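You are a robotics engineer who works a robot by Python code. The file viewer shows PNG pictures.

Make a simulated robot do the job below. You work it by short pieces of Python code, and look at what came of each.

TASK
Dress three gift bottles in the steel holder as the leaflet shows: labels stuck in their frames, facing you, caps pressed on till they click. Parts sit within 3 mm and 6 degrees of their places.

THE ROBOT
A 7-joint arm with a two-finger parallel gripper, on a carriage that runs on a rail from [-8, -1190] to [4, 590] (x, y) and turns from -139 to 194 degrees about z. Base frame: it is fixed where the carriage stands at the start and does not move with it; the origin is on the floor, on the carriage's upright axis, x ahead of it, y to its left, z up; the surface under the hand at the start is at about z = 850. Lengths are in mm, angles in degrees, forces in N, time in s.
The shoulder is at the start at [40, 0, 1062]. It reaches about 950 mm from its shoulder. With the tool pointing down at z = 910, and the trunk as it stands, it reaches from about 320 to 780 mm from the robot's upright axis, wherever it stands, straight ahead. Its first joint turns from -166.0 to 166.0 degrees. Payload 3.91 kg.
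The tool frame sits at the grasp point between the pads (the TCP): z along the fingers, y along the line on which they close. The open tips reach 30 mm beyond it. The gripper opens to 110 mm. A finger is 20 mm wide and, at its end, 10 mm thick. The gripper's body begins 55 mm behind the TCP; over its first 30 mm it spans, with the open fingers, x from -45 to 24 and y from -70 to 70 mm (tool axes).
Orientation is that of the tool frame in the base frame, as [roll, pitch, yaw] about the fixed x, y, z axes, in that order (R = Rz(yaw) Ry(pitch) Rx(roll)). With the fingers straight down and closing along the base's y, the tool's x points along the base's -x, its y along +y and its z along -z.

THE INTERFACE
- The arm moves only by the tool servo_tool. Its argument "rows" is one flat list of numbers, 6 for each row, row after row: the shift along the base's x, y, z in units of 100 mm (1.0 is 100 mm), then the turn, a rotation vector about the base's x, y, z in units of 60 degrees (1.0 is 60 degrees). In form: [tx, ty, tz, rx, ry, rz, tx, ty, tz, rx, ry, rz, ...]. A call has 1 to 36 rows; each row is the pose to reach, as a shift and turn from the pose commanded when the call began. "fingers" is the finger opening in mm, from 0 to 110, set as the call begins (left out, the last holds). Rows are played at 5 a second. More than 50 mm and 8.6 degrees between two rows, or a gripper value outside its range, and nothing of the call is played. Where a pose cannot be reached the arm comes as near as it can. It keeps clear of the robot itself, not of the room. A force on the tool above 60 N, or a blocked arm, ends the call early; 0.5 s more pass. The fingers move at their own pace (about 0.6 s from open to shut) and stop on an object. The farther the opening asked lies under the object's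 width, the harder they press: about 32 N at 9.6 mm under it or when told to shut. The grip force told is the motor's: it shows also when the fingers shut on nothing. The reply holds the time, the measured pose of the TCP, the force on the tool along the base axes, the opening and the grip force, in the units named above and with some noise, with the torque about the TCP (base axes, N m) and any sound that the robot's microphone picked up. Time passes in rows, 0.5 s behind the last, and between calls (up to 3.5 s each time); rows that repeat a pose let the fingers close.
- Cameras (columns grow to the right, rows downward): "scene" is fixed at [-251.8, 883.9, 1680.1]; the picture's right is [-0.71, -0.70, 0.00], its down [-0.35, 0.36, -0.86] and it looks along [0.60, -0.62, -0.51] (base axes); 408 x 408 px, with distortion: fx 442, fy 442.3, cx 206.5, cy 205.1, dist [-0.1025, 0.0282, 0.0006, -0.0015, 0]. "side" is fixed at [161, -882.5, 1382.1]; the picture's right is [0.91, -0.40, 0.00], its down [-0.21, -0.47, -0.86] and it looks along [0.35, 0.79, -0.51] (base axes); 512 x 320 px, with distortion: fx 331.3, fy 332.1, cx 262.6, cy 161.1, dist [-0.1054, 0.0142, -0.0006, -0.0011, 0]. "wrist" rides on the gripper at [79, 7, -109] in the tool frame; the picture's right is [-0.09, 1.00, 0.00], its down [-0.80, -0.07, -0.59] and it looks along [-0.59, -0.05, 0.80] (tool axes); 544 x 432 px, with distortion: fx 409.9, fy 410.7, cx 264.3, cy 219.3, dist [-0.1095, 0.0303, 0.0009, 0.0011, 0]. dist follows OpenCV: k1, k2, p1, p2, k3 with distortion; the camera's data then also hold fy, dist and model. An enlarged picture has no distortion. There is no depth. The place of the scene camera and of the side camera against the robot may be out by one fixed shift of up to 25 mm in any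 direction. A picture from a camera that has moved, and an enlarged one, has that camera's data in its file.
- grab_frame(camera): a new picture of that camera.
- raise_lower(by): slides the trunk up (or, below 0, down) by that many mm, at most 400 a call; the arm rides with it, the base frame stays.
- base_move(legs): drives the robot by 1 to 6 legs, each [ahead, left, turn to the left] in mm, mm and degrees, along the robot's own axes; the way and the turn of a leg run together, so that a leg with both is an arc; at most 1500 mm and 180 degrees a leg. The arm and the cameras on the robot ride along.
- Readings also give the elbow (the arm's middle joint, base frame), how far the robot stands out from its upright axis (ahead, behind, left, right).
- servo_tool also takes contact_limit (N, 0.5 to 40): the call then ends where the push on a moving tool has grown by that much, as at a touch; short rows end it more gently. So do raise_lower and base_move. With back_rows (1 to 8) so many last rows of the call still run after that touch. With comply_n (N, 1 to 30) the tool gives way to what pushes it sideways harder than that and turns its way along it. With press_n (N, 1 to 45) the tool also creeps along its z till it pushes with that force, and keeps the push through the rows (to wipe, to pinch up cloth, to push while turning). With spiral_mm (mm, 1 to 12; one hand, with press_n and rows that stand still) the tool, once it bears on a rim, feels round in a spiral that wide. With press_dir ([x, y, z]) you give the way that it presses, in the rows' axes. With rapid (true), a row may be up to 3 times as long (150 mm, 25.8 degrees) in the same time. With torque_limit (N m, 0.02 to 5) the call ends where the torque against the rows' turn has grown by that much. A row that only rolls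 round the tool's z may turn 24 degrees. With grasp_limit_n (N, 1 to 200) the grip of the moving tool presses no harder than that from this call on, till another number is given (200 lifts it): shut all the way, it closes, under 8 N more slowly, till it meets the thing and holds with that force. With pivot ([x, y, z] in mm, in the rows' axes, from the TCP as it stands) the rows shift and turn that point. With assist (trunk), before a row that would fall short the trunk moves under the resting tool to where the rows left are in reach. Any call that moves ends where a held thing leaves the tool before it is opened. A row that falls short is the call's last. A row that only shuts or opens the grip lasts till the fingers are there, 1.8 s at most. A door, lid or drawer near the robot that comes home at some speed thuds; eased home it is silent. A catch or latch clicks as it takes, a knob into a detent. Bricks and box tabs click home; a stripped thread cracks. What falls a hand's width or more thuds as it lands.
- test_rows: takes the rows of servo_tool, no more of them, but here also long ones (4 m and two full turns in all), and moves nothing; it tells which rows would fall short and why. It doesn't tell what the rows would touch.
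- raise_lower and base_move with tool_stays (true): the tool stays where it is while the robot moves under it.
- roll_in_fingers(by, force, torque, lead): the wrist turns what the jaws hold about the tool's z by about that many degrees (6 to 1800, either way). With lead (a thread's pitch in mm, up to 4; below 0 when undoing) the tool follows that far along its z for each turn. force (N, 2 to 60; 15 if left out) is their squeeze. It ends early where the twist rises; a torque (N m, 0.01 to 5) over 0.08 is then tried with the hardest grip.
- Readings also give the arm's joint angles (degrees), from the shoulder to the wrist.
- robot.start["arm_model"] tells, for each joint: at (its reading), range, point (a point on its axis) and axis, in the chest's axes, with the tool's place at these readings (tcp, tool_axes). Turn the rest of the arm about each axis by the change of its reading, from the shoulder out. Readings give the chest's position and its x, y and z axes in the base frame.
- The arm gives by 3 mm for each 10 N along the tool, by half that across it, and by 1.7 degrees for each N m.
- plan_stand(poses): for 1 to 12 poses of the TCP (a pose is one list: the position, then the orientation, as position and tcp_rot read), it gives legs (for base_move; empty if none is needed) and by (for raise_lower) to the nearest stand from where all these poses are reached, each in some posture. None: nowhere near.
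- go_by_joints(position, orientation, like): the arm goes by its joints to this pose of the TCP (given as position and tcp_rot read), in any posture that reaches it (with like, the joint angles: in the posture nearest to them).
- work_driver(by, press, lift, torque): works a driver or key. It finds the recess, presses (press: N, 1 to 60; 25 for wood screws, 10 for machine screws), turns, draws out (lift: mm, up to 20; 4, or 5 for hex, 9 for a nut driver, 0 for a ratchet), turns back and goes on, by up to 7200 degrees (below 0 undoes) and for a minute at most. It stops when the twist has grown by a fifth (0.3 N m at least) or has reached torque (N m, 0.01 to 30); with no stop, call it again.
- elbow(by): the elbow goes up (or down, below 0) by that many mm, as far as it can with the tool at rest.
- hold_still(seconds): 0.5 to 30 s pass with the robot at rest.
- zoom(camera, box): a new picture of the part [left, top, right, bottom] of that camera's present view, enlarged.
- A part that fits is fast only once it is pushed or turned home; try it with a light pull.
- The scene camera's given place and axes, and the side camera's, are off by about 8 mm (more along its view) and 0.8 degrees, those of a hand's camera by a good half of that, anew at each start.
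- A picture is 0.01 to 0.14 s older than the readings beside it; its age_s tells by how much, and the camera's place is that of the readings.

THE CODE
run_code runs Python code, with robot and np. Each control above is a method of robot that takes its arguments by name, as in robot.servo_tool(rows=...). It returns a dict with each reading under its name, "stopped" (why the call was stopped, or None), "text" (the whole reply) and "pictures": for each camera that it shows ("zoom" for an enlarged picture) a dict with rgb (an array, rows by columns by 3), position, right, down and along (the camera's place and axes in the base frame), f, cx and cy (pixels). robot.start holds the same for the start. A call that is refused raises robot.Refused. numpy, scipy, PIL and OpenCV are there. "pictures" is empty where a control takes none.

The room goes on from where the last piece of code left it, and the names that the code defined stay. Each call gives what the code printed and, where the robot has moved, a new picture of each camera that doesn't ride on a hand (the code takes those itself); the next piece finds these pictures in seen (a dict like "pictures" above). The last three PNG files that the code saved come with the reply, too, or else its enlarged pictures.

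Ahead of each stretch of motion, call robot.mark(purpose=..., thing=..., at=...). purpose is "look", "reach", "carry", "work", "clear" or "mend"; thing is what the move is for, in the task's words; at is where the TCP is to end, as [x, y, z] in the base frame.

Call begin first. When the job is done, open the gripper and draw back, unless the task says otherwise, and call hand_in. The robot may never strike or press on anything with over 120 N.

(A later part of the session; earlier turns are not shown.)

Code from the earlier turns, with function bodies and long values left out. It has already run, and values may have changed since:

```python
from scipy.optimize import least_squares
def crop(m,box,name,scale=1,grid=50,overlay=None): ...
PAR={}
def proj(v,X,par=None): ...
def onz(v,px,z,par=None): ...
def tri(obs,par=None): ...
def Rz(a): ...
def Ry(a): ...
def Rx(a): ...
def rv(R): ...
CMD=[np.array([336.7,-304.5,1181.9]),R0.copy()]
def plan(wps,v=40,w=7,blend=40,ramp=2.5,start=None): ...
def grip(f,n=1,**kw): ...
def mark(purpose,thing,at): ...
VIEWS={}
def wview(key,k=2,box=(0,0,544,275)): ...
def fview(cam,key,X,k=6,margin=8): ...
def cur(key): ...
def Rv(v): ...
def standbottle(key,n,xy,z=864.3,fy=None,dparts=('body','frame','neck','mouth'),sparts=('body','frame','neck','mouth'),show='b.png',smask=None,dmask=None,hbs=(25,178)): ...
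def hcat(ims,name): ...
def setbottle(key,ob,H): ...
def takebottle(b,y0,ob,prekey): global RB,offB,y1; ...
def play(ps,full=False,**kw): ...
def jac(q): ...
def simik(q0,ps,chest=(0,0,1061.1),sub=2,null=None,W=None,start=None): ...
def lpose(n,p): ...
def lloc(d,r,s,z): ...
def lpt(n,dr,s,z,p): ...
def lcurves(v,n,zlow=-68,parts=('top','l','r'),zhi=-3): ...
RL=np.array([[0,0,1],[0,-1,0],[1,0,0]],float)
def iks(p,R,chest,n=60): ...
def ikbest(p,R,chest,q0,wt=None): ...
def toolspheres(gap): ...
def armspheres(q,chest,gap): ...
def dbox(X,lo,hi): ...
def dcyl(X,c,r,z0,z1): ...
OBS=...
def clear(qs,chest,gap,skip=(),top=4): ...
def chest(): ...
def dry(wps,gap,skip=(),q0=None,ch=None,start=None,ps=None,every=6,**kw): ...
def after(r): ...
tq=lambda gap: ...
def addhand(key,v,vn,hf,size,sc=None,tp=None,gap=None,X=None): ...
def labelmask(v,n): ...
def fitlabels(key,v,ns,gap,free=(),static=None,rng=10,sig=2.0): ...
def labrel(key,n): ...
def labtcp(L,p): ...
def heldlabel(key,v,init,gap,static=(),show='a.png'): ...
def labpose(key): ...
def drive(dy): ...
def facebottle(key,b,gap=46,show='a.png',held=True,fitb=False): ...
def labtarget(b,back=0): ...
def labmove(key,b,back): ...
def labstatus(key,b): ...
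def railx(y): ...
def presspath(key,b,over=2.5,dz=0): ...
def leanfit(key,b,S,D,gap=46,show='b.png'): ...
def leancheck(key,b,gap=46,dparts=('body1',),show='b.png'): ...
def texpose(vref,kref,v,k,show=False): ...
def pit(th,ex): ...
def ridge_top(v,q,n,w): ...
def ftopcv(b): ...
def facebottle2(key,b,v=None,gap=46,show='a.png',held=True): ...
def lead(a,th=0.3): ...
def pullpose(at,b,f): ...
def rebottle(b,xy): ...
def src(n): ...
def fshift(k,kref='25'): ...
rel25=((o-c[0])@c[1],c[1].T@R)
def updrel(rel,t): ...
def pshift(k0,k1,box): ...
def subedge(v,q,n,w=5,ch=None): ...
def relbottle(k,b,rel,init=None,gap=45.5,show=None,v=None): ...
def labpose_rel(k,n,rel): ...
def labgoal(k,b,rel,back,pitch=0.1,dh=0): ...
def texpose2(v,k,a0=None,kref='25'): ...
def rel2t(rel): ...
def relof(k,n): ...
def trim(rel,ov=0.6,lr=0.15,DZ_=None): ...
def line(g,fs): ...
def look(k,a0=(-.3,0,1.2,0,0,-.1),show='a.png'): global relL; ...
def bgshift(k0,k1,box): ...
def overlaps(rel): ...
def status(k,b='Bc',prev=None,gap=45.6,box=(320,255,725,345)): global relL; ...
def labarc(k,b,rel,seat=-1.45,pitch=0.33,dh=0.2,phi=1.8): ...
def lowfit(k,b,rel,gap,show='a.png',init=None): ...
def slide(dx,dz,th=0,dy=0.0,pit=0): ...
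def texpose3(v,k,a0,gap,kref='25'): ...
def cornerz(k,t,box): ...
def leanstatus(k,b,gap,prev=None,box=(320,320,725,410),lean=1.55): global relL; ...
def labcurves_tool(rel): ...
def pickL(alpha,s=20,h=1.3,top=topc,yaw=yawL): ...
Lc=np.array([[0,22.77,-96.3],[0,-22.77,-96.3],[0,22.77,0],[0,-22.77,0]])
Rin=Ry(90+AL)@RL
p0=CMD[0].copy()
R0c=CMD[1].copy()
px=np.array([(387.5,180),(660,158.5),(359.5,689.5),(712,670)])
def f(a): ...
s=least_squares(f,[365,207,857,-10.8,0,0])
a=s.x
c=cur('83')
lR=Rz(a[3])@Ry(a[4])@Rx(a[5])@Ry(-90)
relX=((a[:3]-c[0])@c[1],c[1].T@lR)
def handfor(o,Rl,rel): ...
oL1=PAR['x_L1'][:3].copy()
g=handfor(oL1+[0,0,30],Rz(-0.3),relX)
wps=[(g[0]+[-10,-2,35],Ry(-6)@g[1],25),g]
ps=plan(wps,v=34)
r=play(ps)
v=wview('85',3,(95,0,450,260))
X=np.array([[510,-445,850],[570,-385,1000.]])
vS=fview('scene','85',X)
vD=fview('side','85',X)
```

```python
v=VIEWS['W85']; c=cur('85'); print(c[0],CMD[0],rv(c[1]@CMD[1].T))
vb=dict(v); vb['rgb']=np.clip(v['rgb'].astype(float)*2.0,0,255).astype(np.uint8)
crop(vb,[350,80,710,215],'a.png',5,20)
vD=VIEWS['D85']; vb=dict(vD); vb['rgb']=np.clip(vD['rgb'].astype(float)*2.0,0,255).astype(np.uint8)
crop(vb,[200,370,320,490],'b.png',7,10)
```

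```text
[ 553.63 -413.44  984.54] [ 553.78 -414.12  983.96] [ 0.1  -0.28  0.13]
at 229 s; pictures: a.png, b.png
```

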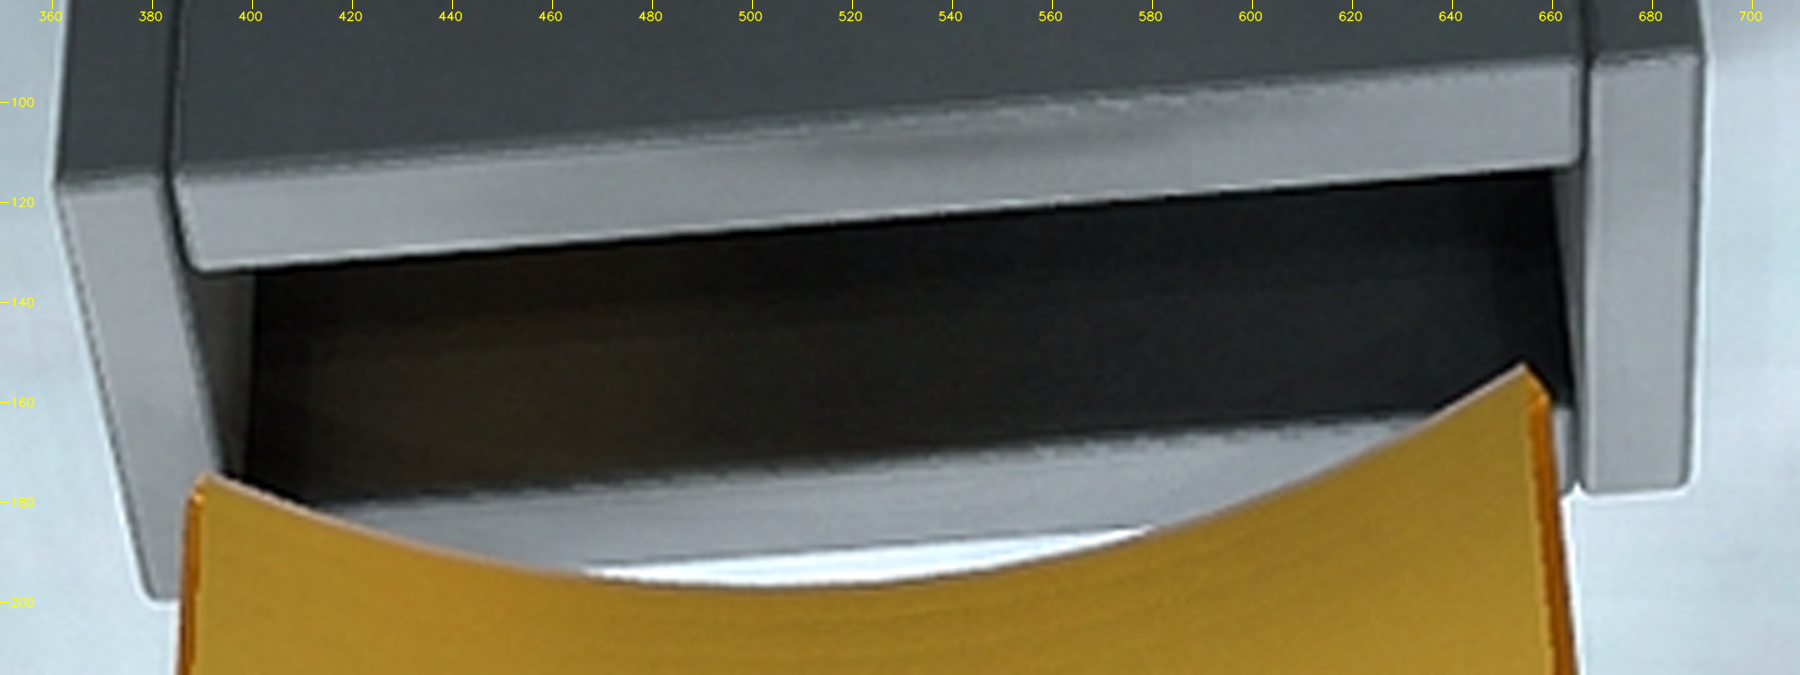

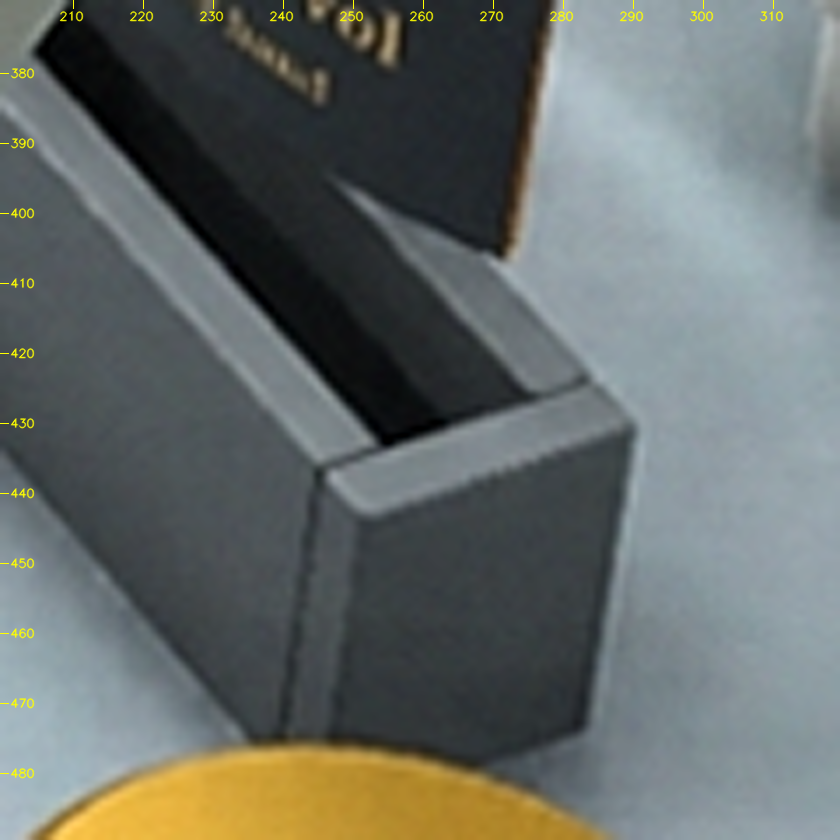

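```python
v=VIEWS['W85']; vD=VIEWS['D85']
for nm,a,b in [('label -y corner',(659.5,158.5),(272.5,406.5)),('stand +x,-y outer',(690,90.5),(290.5,430)),('stand -x,-y outer',(688,177),(251.5,444)),('slot +x,-y',(666.5,112.3),(275.5,426.3)),('slot -x,-y',(665,161),(254,433.3))]:
    print(nm,tri([(v,a),(vD,b)]))
print(onz(v,np.array([(386.5,134),(666.5,112.3),(395,182),(665,161),(360.5,116),(690,90.5)]),877))
lo=c[0]+c[1]@relX[0]; lR=c[1]@relX[1]; d=PAR['dL']
Xb=np.vstack([lloc(d,d[0],np.array([1.,0,-1]),-96.3),lloc(d,d[0]-2.2,np.array([1.,-1]),-96.3)])@lR.T+lo; print(Xb, rv(lR)); print(proj(v,Xb))
print('stand foot',onz(v,np.array([(368,37),(682,12)]),854.3))
```

```text
label -y corner (array([ 536.71, -435.74,  884.18]), [0.03, 0.03])
stand +x,-y outer (array([ 542.16, -441.19,  875.27]), [0.15, 0.15])
stand -x,-y outer (array([ 525.15, -441.31,  875.01]), [0.16, 0.16])
slot +x,-y (array([ 538.37, -437.34,  875.16]), [0.22, 0.22])
slot -x,-y (array([ 529.  , -437.22,  875.23]), [0.16, 0.16])
[[ 540.19 -390.69  877.  ]
 [ 539.88 -437.37  877.  ]
 [ 530.69 -390.38  877.  ]
 [ 530.51 -437.21  877.  ]
 [ 543.91 -387.07  877.  ]
 [ 543.5  -441.14  877.  ]]
[[ 537.15 -390.45  884.82]
 [ 530.25 -413.2   884.75]
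 [ 537.02 -436.    884.74]
 [ 538.99 -391.67  884.83]
 [ 538.86 -434.79  884.75]] [ 0.1  -0.28 -0.17]
[[386.59 181.04]
 [526.55 204.19]
 [661.17 159.17]
 [391.79 171.11]
 [653.83 150.12]]
stand foot [[ 542.81 -386.99  854.3 ]
 [ 542.32 -441.56  854.3 ]]
at 229 s; pictures: none, as the robot has not moved
```

```python
p0=CMD[0].copy(); R0c=CMD[1].copy()
r=play(line((p0+[-0.35,-0.65,-6.8],R0c),(0.4,0.8,1)))
v=wview('86',3,(95,0,450,260)); vD=fview('side','86',np.array([[510,-445,850],[570,-385,1000.]]))
def bright(v,k=2.0): vb=dict(v); vb['rgb']=np.clip(v['rgb'].astype(float)*k,0,255).astype(np.uint8); return vb
crop(bright(v),[350,100,710,235],'a.png',5,20); crop(bright(vD),[200,370,320,490],'b.png',7,10); print(cur('86')[0])
```

```text
t 229.9 pos [ 552.1 -414.2  978.4] err [-1.33  0.57  1.24] [ 0.11 -0.29  0.13] F [0.6, 0.0, -0.3] M [-0.01, 0.0, -0.01] gap 45.7 grip 6.5 q [-21, 59, 20, 50, -2, 94, -145] stop None
   extra {"joints allow a turn about the tool's z of": [340.0, -30.0]}
[ 552.86 -414.34  977.65]
at 230 s; pictures: scene, side, a.png, b.png
```

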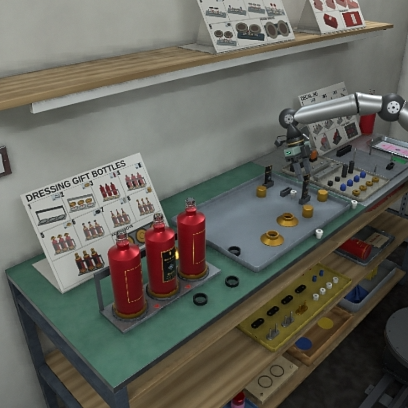

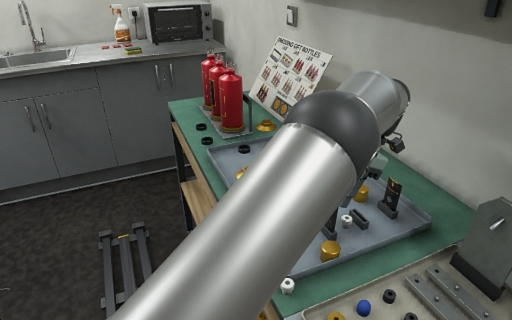

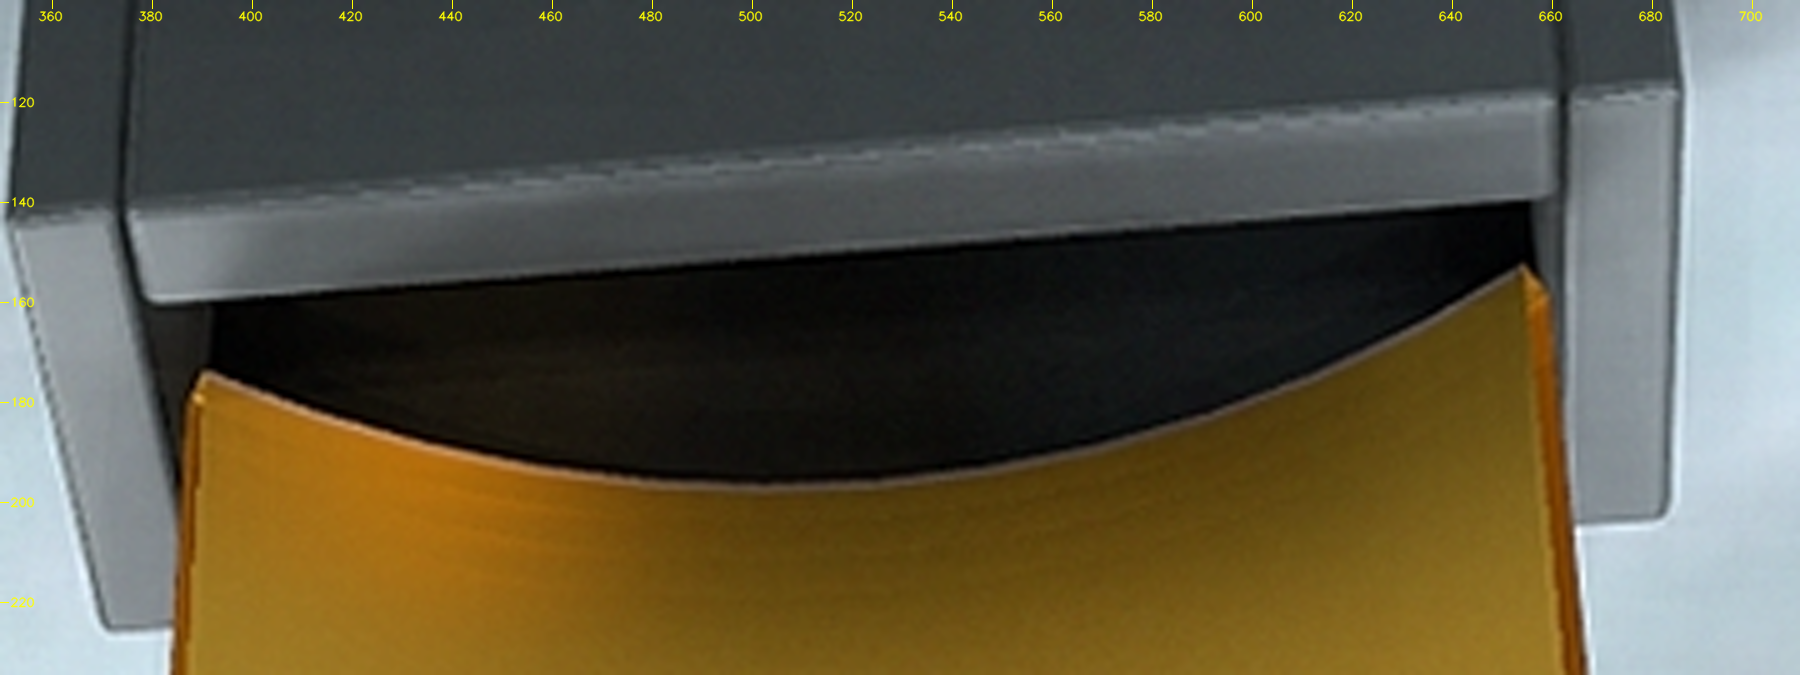

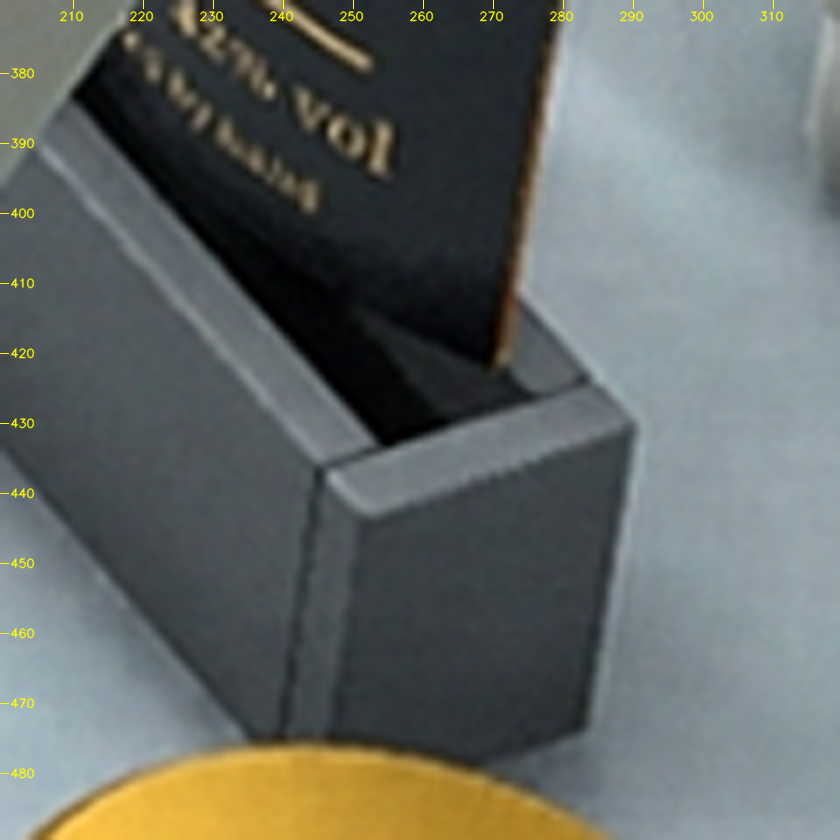

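```python
v=VIEWS['W86']; vD=VIEWS['D86']
for nm,a,b in [('label -y corner',(659.5,158.5),(270.3,422)),('stand +x,-y outer',(686.5,117.3),(290.5,430)),('stand -x,-y outer',(683.5,203.3),(251.5,444)),('slot +x,-y',(662.5,139.2),(275.5,426.3))]:
    print(nm,tri([(v,a),(vD,b)]))
print(onz(v,np.array([(377.5,161.3),(662.5,139.2),(370,226)]),875.2))
print(onz(v,np.array([(387,180),(390,173.8),(654.7,152.5),(659.5,158.5),(510,197)]),877.7))
```

```text
label -y corner (array([ 536.12, -436.56,  877.58]), [0.04, 0.04])
stand +x,-y outer (array([ 541.91, -441.11,  875.49]), [0.11, 0.11])
stand -x,-y outer (array([ 524.95, -441.08,  875.17]), [0.17, 0.17])
slot +x,-y (array([ 538.12, -437.25,  875.4 ]), [0.06, 0.06])
[[ 538.15 -390.    875.2 ]
 [ 537.93 -437.22  875.2 ]
 [ 525.26 -386.12  875.2 ]]
[[ 536.34 -391.36  877.7 ]
 [ 537.49 -392.08  877.7 ]
 [ 537.46 -435.79  877.7 ]
 [ 536.25 -436.58  877.7 ]
 [ 531.03 -411.38  877.7 ]]
at 230 s; pictures: none, as the robot has not moved
```

```python
p0=CMD[0].copy(); R0c=CMD[1].copy()
r=play(line((p0+[0,0.2,-22.0],R0c),(0.1,0.25,0.45,0.67,0.88,1)),contact_limit=2.5)
v=wview('87',3,(95,0,450,260)); crop(bright(v),[250,100,800,816],'a.png',1.2,50); print(cur('87')[0])
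```

```text
t 231.5 pos [ 552.9 -412.6  956.1] err [-0.53  1.97  0.94] [-0.07 -0.19  0.22] F [0.6, -2.1, 0.1] M [-0.1, 0.01, -0.01] gap 45.7 grip 6.6 q [-21, 60, 20, 51, -3, 92, -145] stop None
   extra {"joints allow a turn about the tool's z of": [340.0, -30.0]}
[ 553.1  -413.49  955.47]
at 232 s; pictures: scene, side, a.png
```

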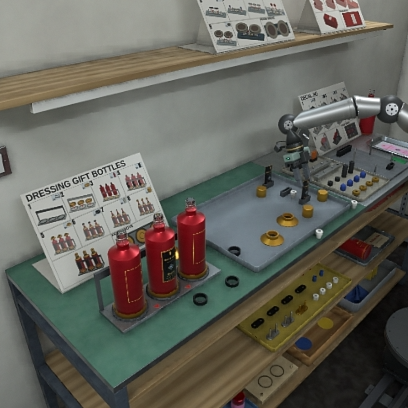

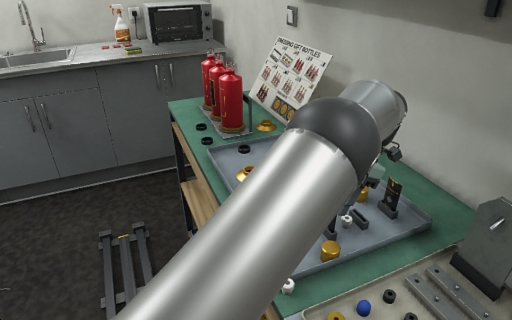

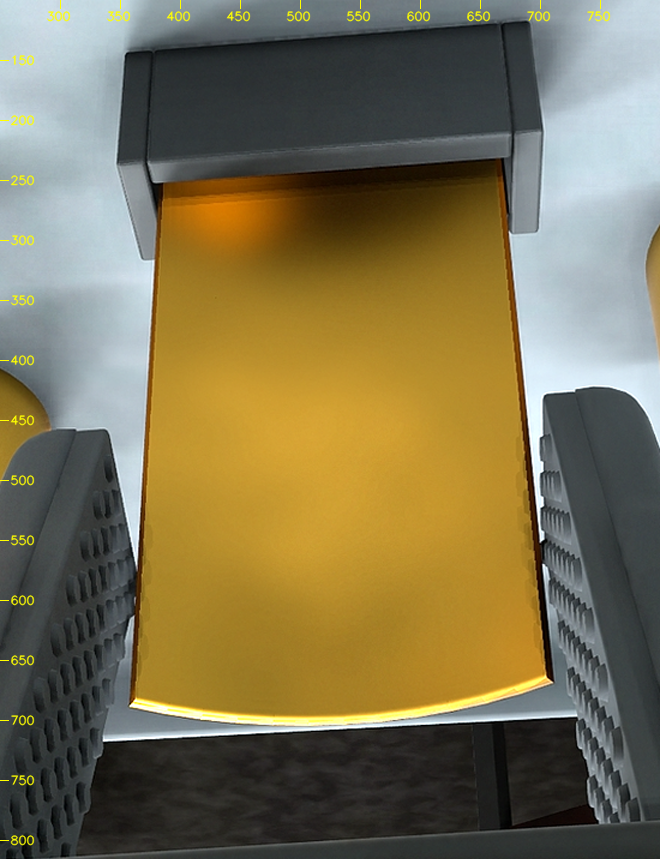

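```python
OBS['L1']=OBS['L3'].__class__(OBS['L3'].__code__,OBS['L3'].__globals__,'f',OBS['L3'].__defaults__,OBS['L3'].__closure__) if False else (lambda X,f=OBS['L3']: f(X+np.array([180.,-1,0])))
r=grip(53,1)
p0=CMD[0].copy(); R0c=CMD[1].copy()
pre=(np.array([500.6,-413.8,936.3]),Rz(-0.3)@RL)
w4=[(p0+[0,0,48],R0c,14),(np.array([460,-414,1025]),Rz(-15)@Ry(60)@RL,40),(np.array([450,-414,960.]),Rz(-5)@Ry(14)@RL,30),(pre[0]+[-16,0,0],pre[1],10),pre]
ps=plan(w4,v=36,w=7.5,ramp=2.5)
qs5=dry(None,53,ps=ps,every=4)
print(clear(qs5[4:-4],chest(),53))
```

```text
t 232.6 pos [ 552.7 -412.2  956.2] err [-0.73  2.37  1.04] [0.2  0.11 0.19] F [-0.2, -0.2, -0.4] M [0.01, -0.02, 0.0] gap 53.2 grip 0.0 q [-21, 60, 20, 50, -3, 92, -145] stop None
   extra {'mean force': [-0.04, -0.13, -0.12], "joints allow a turn about the tool's z of": [340.0, -30.0]}
rows 21 maxerr 0.0 max dq [ 6.  6.  5. 10. 13. 10. 13.] margin 20.1
    [ -21   60   20   50   -3   93 -145] [ 353 -623 1222]
    [ -24   43   17   71   -7   75 -136] [ 292 -636 1316]
    [ -39   27    7   97  -26   49 -108] [ 194 -628 1383]
    [-63  26 -11 113 -68  40 -60] [ 134 -587 1387]
    [ -76   39  -20  121 -105   56  -17] [ 114 -504 1334]
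    [ -74   53  -24  117 -118   67   -1] [ 141 -452 1261]
    [ -74   53  -24  117 -118   67   -1] [ 141 -452 1261]
  clear [('L1', (3, 0, 'hand')), ('trayF', (15, 19, 'hand')), ('C1', (30, 20, 'hand')), ('bench', (36, 19, 'hand'))]
[('L1', (29, 0, 'hand')), ('C2', (62, 12, 'hand')), ('C1', (64, 12, 'hand')), ('trayF', (65, 12, 'hand'))]
at 233 s; pictures: scene, side
```

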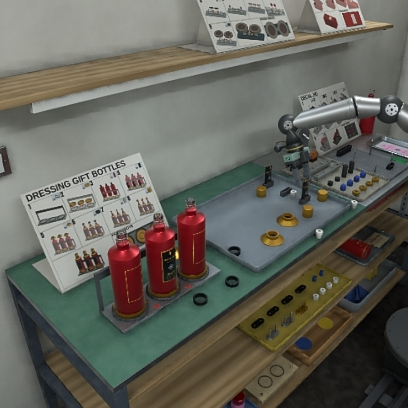

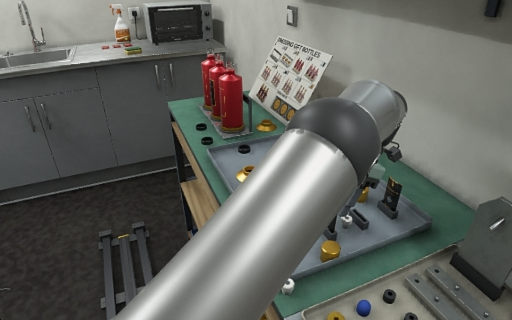

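```python
mark('mend','label',pre[0]+[6,0,0])
r=play(ps)
v=wview('88',3,(95,0,450,260))
t_,e=texpose3(v,'88',np.array([0.5,0,7.5,0,0,0]),53); print(t_,e); relL=updrel(rel25,t_); o_=overlaps(relL)
c=cur('88'); ov_=[(proj(v,X@c[1].T+c[0]),(0,255,0)) for X in labcurves_tool(relL)]
crop(v,[250,300,800,816],'a.png',2,0,ov_)
```

```text
t 237.2 pos [ 500.4 -414.   936.9] err [-0.2 -0.2  0.6] [ 0.   0.  -0.3] F [0.4, 0.3, 0.9] M [-0.03, 0.01, 0.0] gap 53.2 grip 0.0 q [-75, 54, -25, 117, -118, 66, -1] stop None
   extra {"joints allow a turn about the tool's z of": [220.0, -190.0]}
[ 0.41 -0.54  9.83  0.24 -0.56 -0.19] 0.14634482562541962
overlap left up/low, right up/low [-7.95 -7.76 -8.23 -8.03] y [-23.39 -23.38  22.15  22.16] top x 13.73
at 237 s; pictures: scene, side, a.png
```

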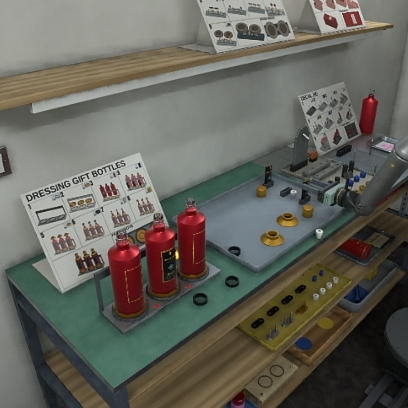

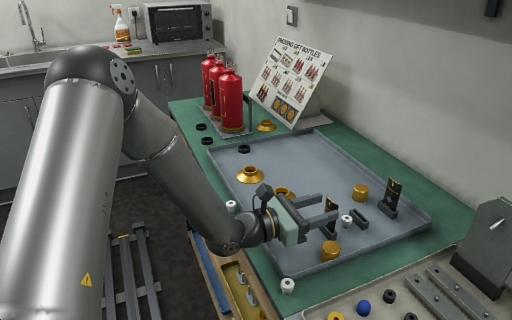

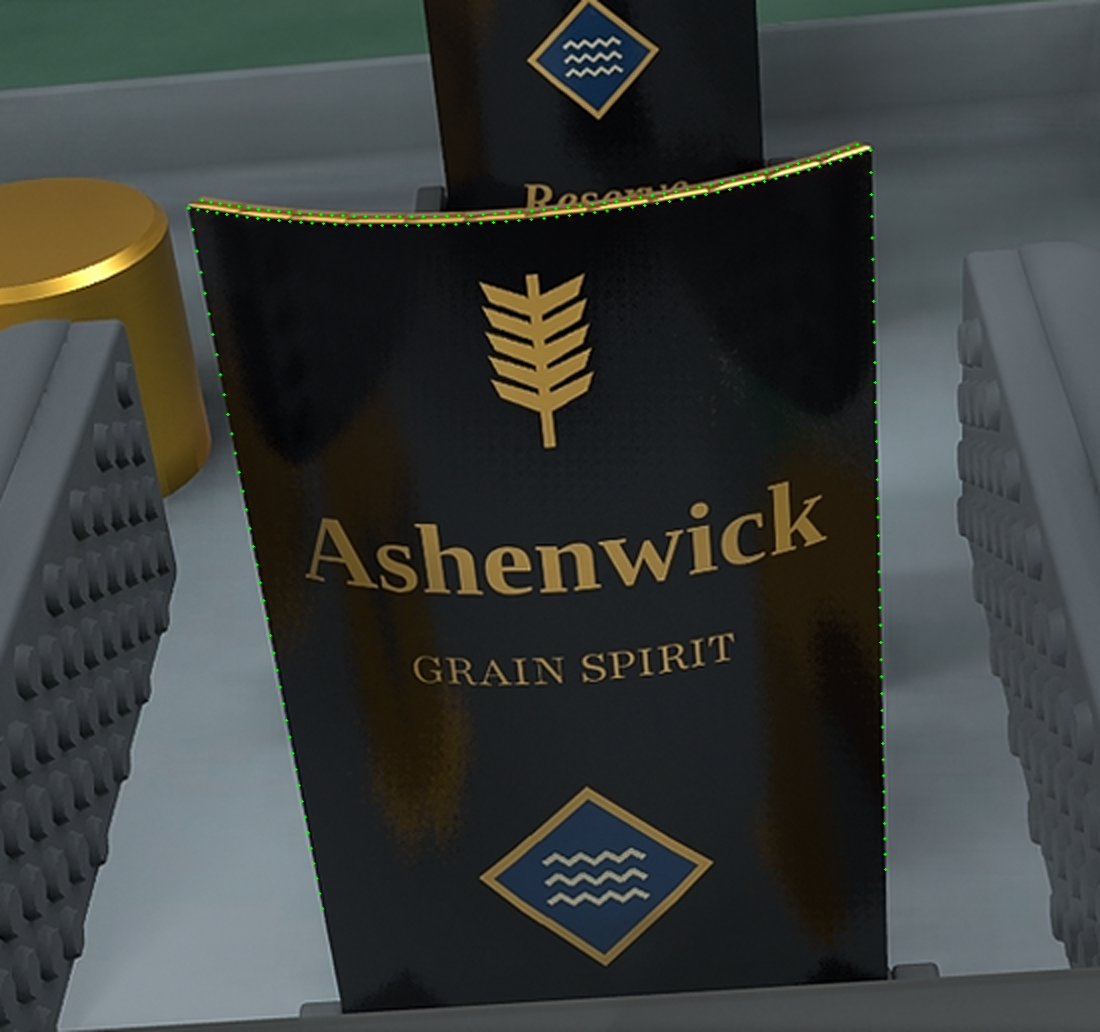

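```python
g=trim(relL,ov=-0.05)
r=play(line(g,(0.3,0.7,0.92,1)))
t_,o_=look('89',a0=(0.4,0,1.6,0,-0.1,-0.1))
c=cur('89'); ov_=[(proj(VIEWS['W89'],X@c[1].T+c[0]),(0,255,0)) for X in labcurves_tool(relL)]
im=crop(VIEWS['W89'],[320,370,740,520],'a.png',4,0,ov_)
```

```text
trim (tool axes) [ 0.   -0.54  7.95] [ 0.16 -0.55 -0.09]
overlap left up/low, right up/low [ 0.03  0.03 -0.12 -0.12] y [-22.84 -22.86  22.7   22.68] top x 13.73
t 238.3 pos [ 506.9 -412.9  936.8] err [-1.65  0.49  0.21] [-0.27 -0.21  0.05] F [0.9, -0.6, -0.1] M [0.02, 0.0, -0.02] gap 53.2 grip 0.2 q [-74, 54, -26, 116, -119, 66, -1] stop None
   extra {"joints allow a turn about the tool's z of": [220.0, -190.0]}
89 in fingers [ 0.14  1.64  1.33 -0.32 -0.2   0.15] 0.1424
overlap left up/low, right up/low [0.39 0.45 0.56 0.63] y [-21.16 -21.26  24.38  24.28] top x 13.46
at 238 s; pictures: scene, side, a.png
```

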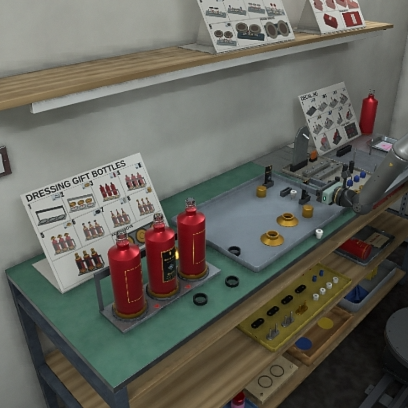

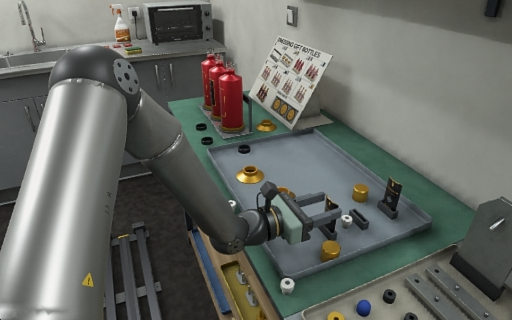

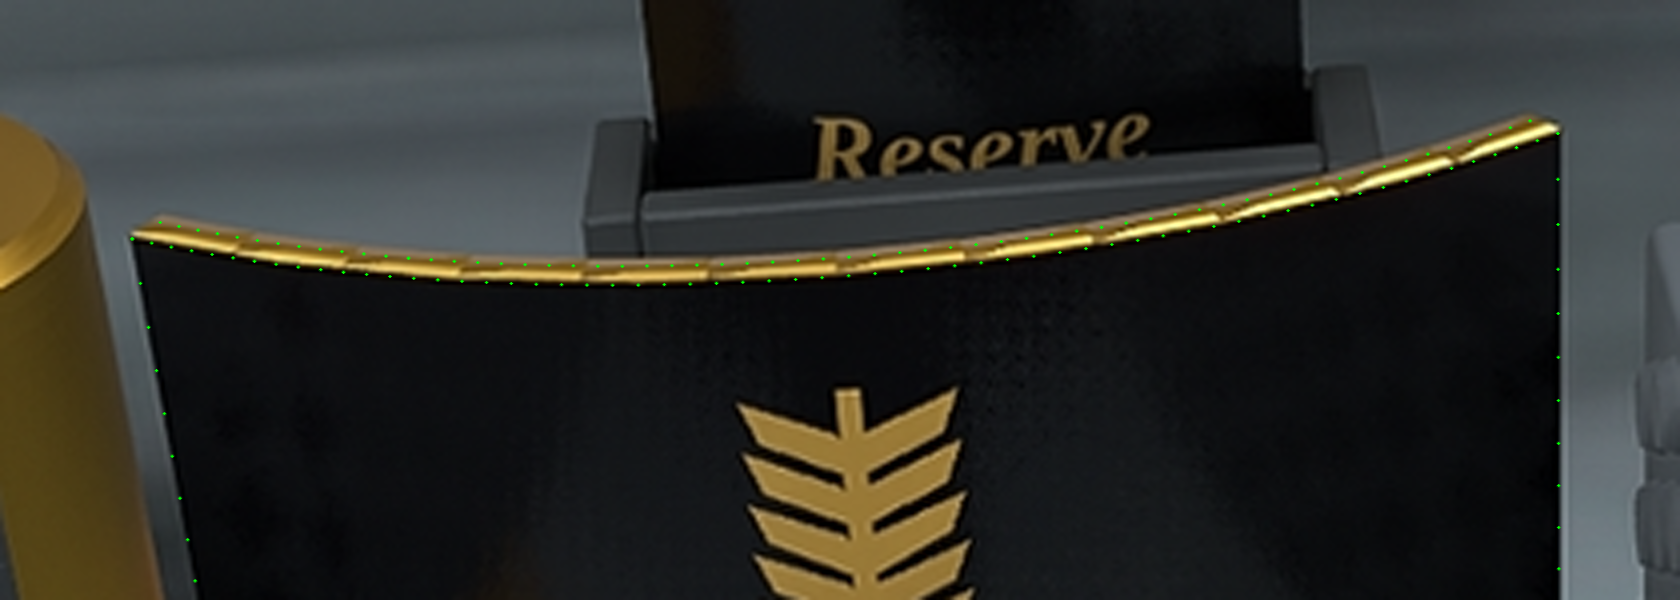

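```python
r=grip(42,2,grasp_limit_n=5)
t_,o_=look('90',a0=(0.2,0.1,1.3,-0.2,-0.2,0))
assert 44.5<r['finger_gap']<47 and -0.3<o_.min() and o_.max()<1.4
OBS.pop('L1')
p0=CMD[0].copy(); R0c=CMD[1].copy()
mark('carry','label',[459,191.5,1003])
ps=[(p0+[0,0,z],R0c) for z in (3,9,17,27)]
ps+=plan([(p0+[-6,0,56],R0c,25),(np.array([425,p0[1]-8,1003.5]),RL)],v=28,ramp=2,start=ps[-1])
r=play(ps)
if not r['stopped'] and r['finger_gap']>44:
    r=drive(191.5-CMD[0][1]-4)
    t_,o_=look('91',a0=t_)
    n=relbottle('91','Bc',relL,gap=45.8,show='b.png'); print(PAR['x_'+n],PAR['x_Bc'])
```

```text
t 239.5 pos [ 506.8 -412.9  937.1] err [-1.75  0.49  0.51] [0.11 0.04 0.14] F [0.4, 0.3, -0.3] M [0.01, -0.01, -0.03] gap 45.9 grip 3.3 q [-74, 54, -26, 116, -119, 65, -1] stop None
   extra {'mean force': [0.03, -0.01, 0.04], "joints allow a turn about the tool's z of": [220.0, -190.0]}
90 in fingers [ 0.5  -0.03  0.46  0.73  1.02 -1.33] 0.1504
overlap left up/low, right up/low [1.87 1.51 1.22 0.86] y [-23.07 -22.66  22.46  22.87] top x 13.82
Traceback (most recent call last):
  File "code178", line 3, in <module>
    assert 44.5<r['finger_gap']<47 and -0.3<o_.min() and o_.max()<1.4
           ^^^^^^^^^^^^^^^^^^^^^^^^^^^^^^^^^^^^^^^^^^^^^^^^^^^^^^^^^^
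AssertionError
at 240 s; pictures: scene, side, a.png
```

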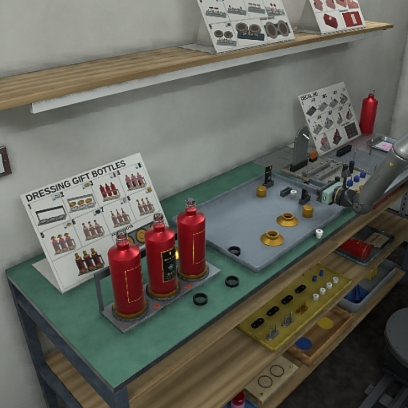

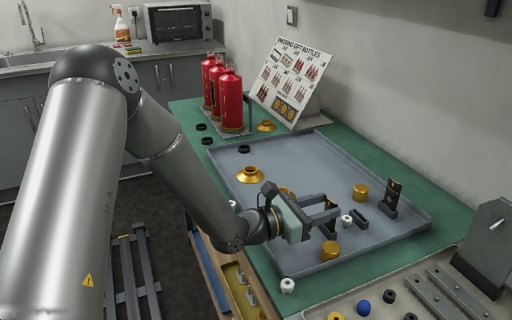

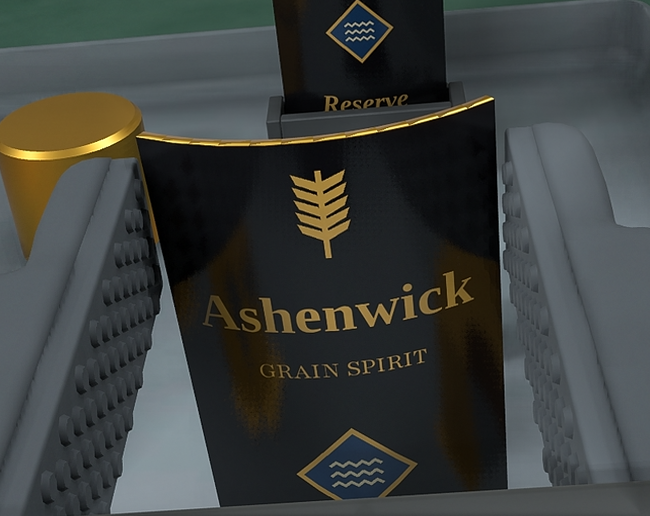

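```python
mark('mend','label',CMD[0])
p0=CMD[0].copy(); R0c=CMD[1].copy()
r=play([(p0,R0c),(p0+[-0.2,-1.2,0],R0c)],fingers=51.0)
t_,o_=look('91',a0=(0.2,0.3,1.4,-0.2,-0.2,0))
c=cur('91'); ov_=[(proj(VIEWS['W91'],X@c[1].T+c[0]),(0,255,0)) for X in labcurves_tool(relL)]
im=crop(VIEWS['W91'],[320,370,740,520],'a.png',4,0,ov_)
```

```text
t 240.6 pos [ 507.2 -414.6  938. ] err [-1.15 -0.01  1.41] [0.1  0.15 0.24] F [0.7, -0.1, 0.8] M [-0.02, 0.01, -0.01] gap 51.2 grip 0.0 q [-74, 54, -26, 116, -119, 65, -1] stop None
   extra {"joints allow a turn about the tool's z of": [220.0, -190.0]}
91 in fingers [ 0.33  0.11  2.47  0.96  0.23 -0.21] 0.1406
overlap left up/low, right up/low [-0.17 -0.26 -1.02 -1.1 ] y [-22.74 -22.73  22.79  22.81] top x 13.65
at 241 s; pictures: scene, side, a.png
```

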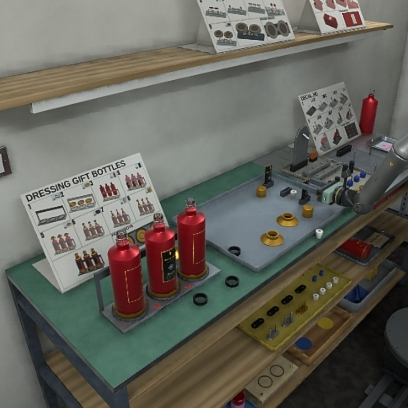

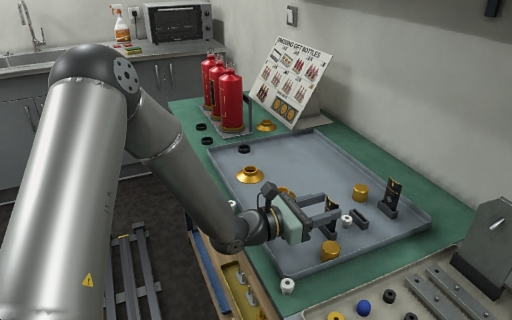

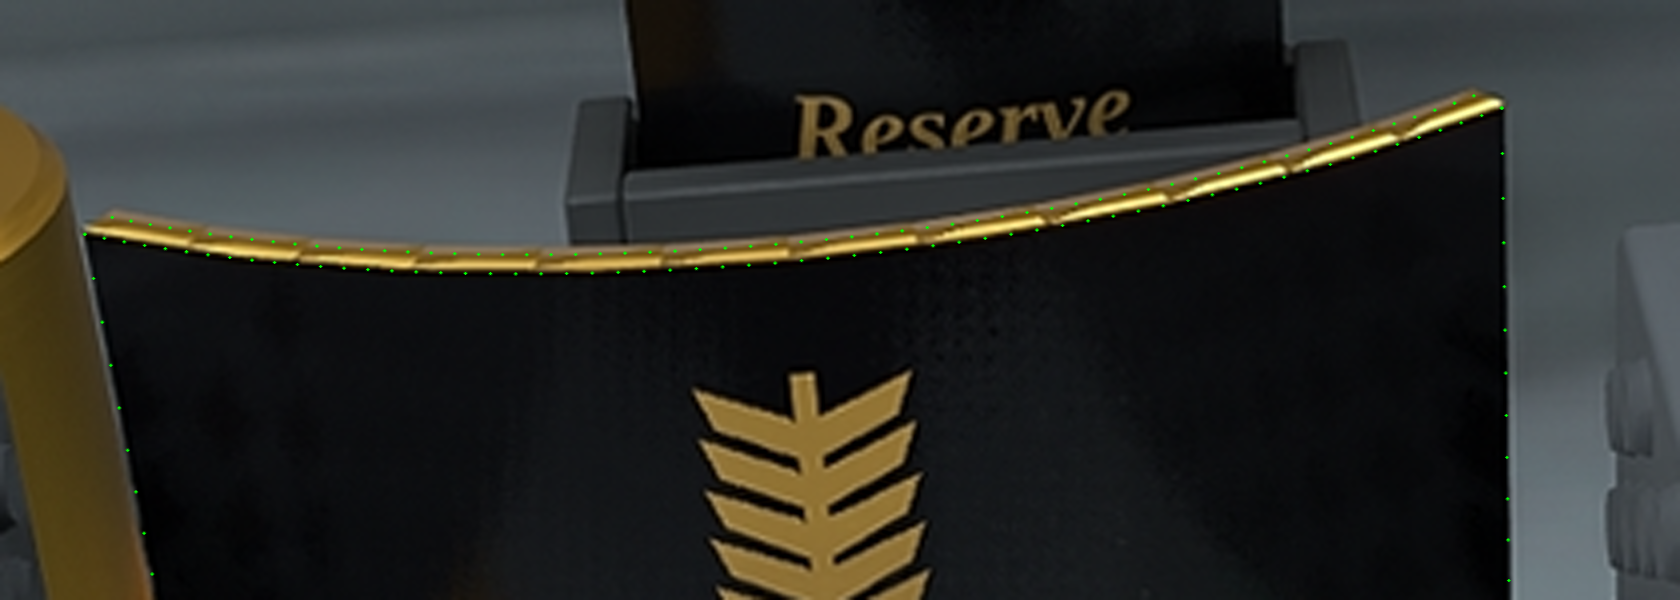

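```python
g=trim(relL,ov=0.15)
r=play(line(g,(0.6,1)))
t_,o_=look('92',a0=(0.3,0.1,1.6,0.1,0,0))
```

```text
trim (tool axes) [0.   0.11 0.79] [ 0.88  0.24 -0.11]
overlap left up/low, right up/low [0.22 0.22 0.07 0.07] y [-22.85 -22.86  22.7   22.68] top x 13.65
t 241.4 pos [ 507.9 -413.3  937. ] err [-1.24  1.86  0.54] [-0.18  0.02 -0.33] F [0.9, 0.1, -0.2] M [-0.03, -0.04, -0.01] gap 51.2 grip 0.1 q [-74, 54, -26, 116, -120, 66, -1] stop None
   extra {"joints allow a turn about the tool's z of": [220.0, -190.0]}
92 in fingers [ 0.51 -0.08  0.94  0.52 -0.17  0.17] 0.1416
overlap left up/low, right up/low [1.11 1.17 0.62 0.67] y [-22.88 -22.99  22.66  22.55] top x 13.83
at 241 s; pictures: scene, side, a.png
```

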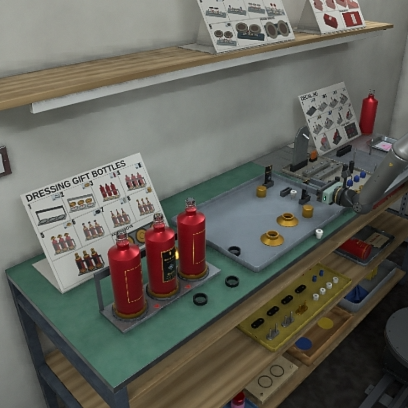

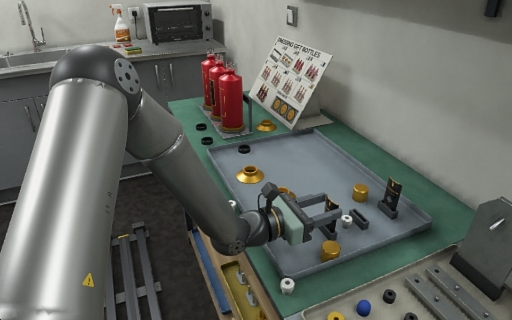

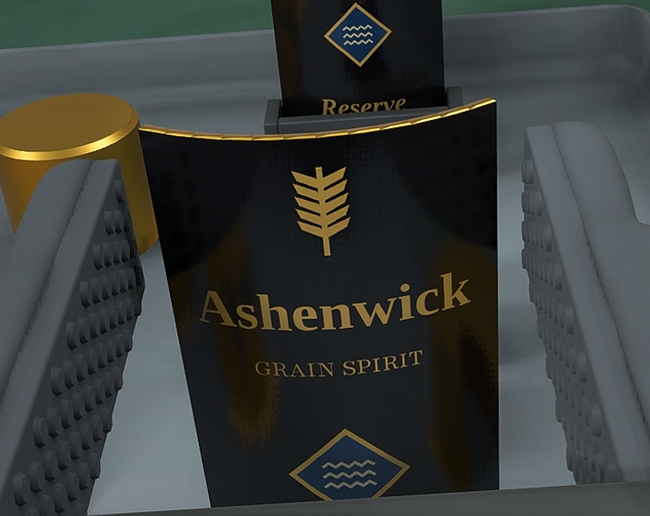

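```python
r=grip(42,2,grasp_limit_n=5)
t_,o_=look('93',a0=t_)
assert 44.5<r['finger_gap']<47 and -0.3<o_.min() and o_.max()<1.45
OBS.pop('L1')
p0=CMD[0].copy(); R0c=CMD[1].copy()
mark('carry','label',[459,191.5,1003])
ps=[(p0+[0,0,z],R0c) for z in (3,9,17,27)]
ps+=plan([(p0+[-6,0,56],R0c,25),(np.array([425,p0[1]-8,1003.5]),RL)],v=28,ramp=2,start=ps[-1])
r=play(ps)
if not r['stopped'] and r['finger_gap']>44:
    r=drive(191.5-CMD[0][1]-4)
    t_,o_=look('94',a0=t_)
    n=relbottle('94','Bc',relL,gap=45.8,show='b.png'); print(PAR['x_'+n],PAR['x_Bc'])
```

```text
t 242.3 pos [ 507.9 -413.3  937.2] err [-1.24  1.86  0.74] [-0.09 -0.04 -0.13] F [-0.1, -0.1, -0.1] M [0.0, 0.03, -0.03] gap 45.5 grip 5.3 q [-74, 54, -26, 116, -120, 66, 0] stop None
   extra {'mean force': [-0.02, 0.13, -0.06], "joints allow a turn about the tool's z of": [220.0, -190.0]}
93 in fingers [ 0.26 -0.01  1.03 -0.01 -0.2  -0.06] 0.1475
overlap left up/low, right up/low [0.81 0.88 0.73 0.8 ] y [-22.85 -22.88  22.7   22.67] top x 13.58
t 244.8 pos [ 423.4 -421.6 1004.9] err [-1.6   1.56  1.4 ] [0.05 0.19 0.3 ] F [-0.2, 0.5, 0.3] M [0.0, 0.0, 0.0] gap 45.5 grip 4.6 q [-84, 40, -26, 129, -113, 69, -6] stop None
   extra {"joints allow a turn about the tool's z of": [190.0, -170.0]}
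t 248.4 pos [ 425.4  188.4 1005.5] err [ 0.24 -0.7   0.98] [-0.03  0.   -0.02] F [0.6, 0.2, -0.2] M [0.0, 0.04, -0.01] gap 45.5 grip 4.7 q [-84, 40, -26, 129, -113, 70, -6] stop None
   base [-0.4, -153.7, 0.5] chest [-0.2, -152.8, 1062.6]
94 in fingers [ 0.28  0.    0.94 -0.15 -0.   -0.19] 0.0086
overlap left up/low, right up/low [0.87 0.87 0.91 0.91] y [-22.85 -22.84  22.69  22.71] top x 13.6
94 tips up/low [32.1  30.97 32.09 30.98] label top [31.54 34.11 30.47] bottom [31.51 34.09 30.47] top h 152.1 rel rot [ 0.04 -0.01  0.47]
[522.68 191.57 865.97  -0.03   0.1 ] [523.1  191.5  865.33  -0.     0.  ]
at 248 s; pictures: scene, side, a.png, b.png
```

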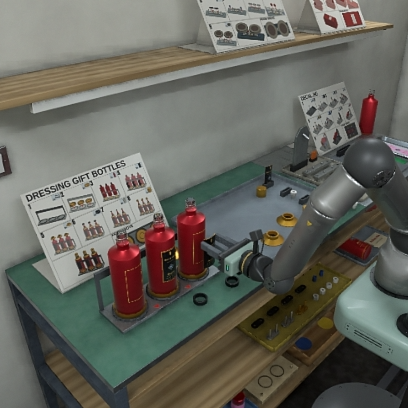

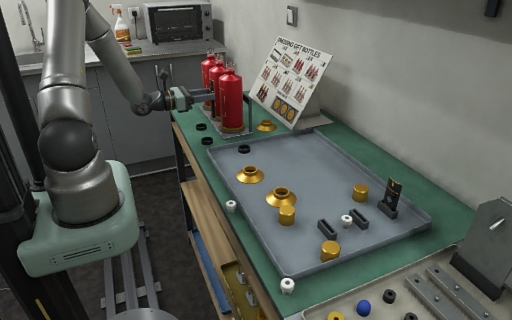

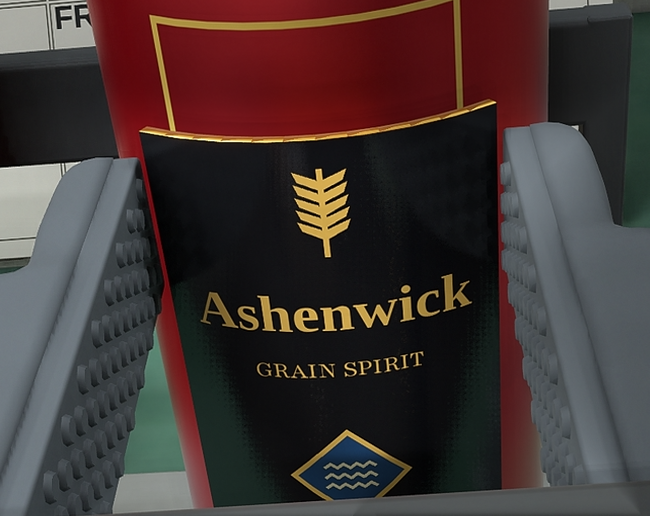

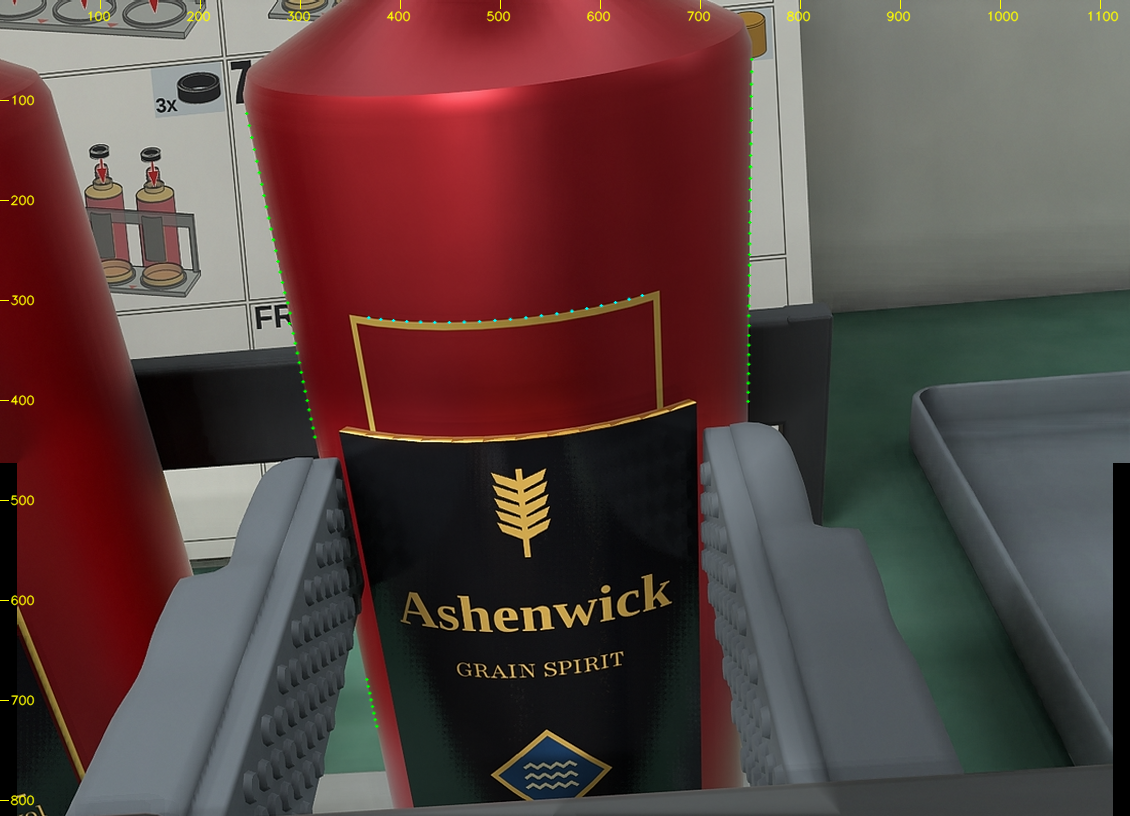

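```python
g=labgoal('94','Bc',relL,back=2.6,pitch=0.3,dh=0.0)
ps=plan([(g[0]+[-14,0,0],g[1],8),g],v=12,ramp=1.5)
print([np.round(a[0],1).tolist() for a in ps])
r=play(ps)
status('95','Bc',gap=45.8,box=(320,350,725,440))
def seaterr(k,b,rel):
    n='Bq'+k; lo,lR=labpose_rel(k,n,rel); tt,Rt=labtarget(n,-1.45); print('label - seat',lo-tt,rv(lR@Rt.T),'bottle',PAR['x_'+n]); return lo-tt
seaterr('95','Bc',relL)
```

```text
[[428.0, 189.6, 1004.6], [436.5, 191.0, 1004.9], [445.1, 191.9, 1005.0], [453.7, 192.1, 1005.0], [456.6, 192.1, 1005.0]]
t 250.7 pos [ 456.7  191.6 1004.7] err [ 0.13 -0.5  -0.34] [-0.39  0.07 -0.15] F [-0.9, -0.1, -0.7] M [-0.02, -0.01, -0.01] gap 45.5 grip 5.5 q [-81, 41, -26, 125, -114, 67, -8] stop None
   extra {"joints allow a turn about the tool's z of": [190.0, -170.0]}
in fingers [ 0.25  0.    0.98 -0.15 -0.02 -0.2 ] 0.0075
overlap left up/low, right up/low [0.83 0.84 0.87 0.88] y [-22.86 -22.84  22.69  22.7 ] top x 13.57
95 tips up/low [3.92 3.24 4.08 3.29] label top [3.14 3.36 2.55] bottom [3.94 3.96 2.78] top h 152.26 rel rot [-0.34  0.35 -0.52]
label - seat [-4.82 -0.47 -0.28] [-0.34  0.35 -0.12] bottle [523.26 191.91 865.87  -0.07   0.1 ]
at 251 s; pictures: scene, side, b.png, a.png
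```

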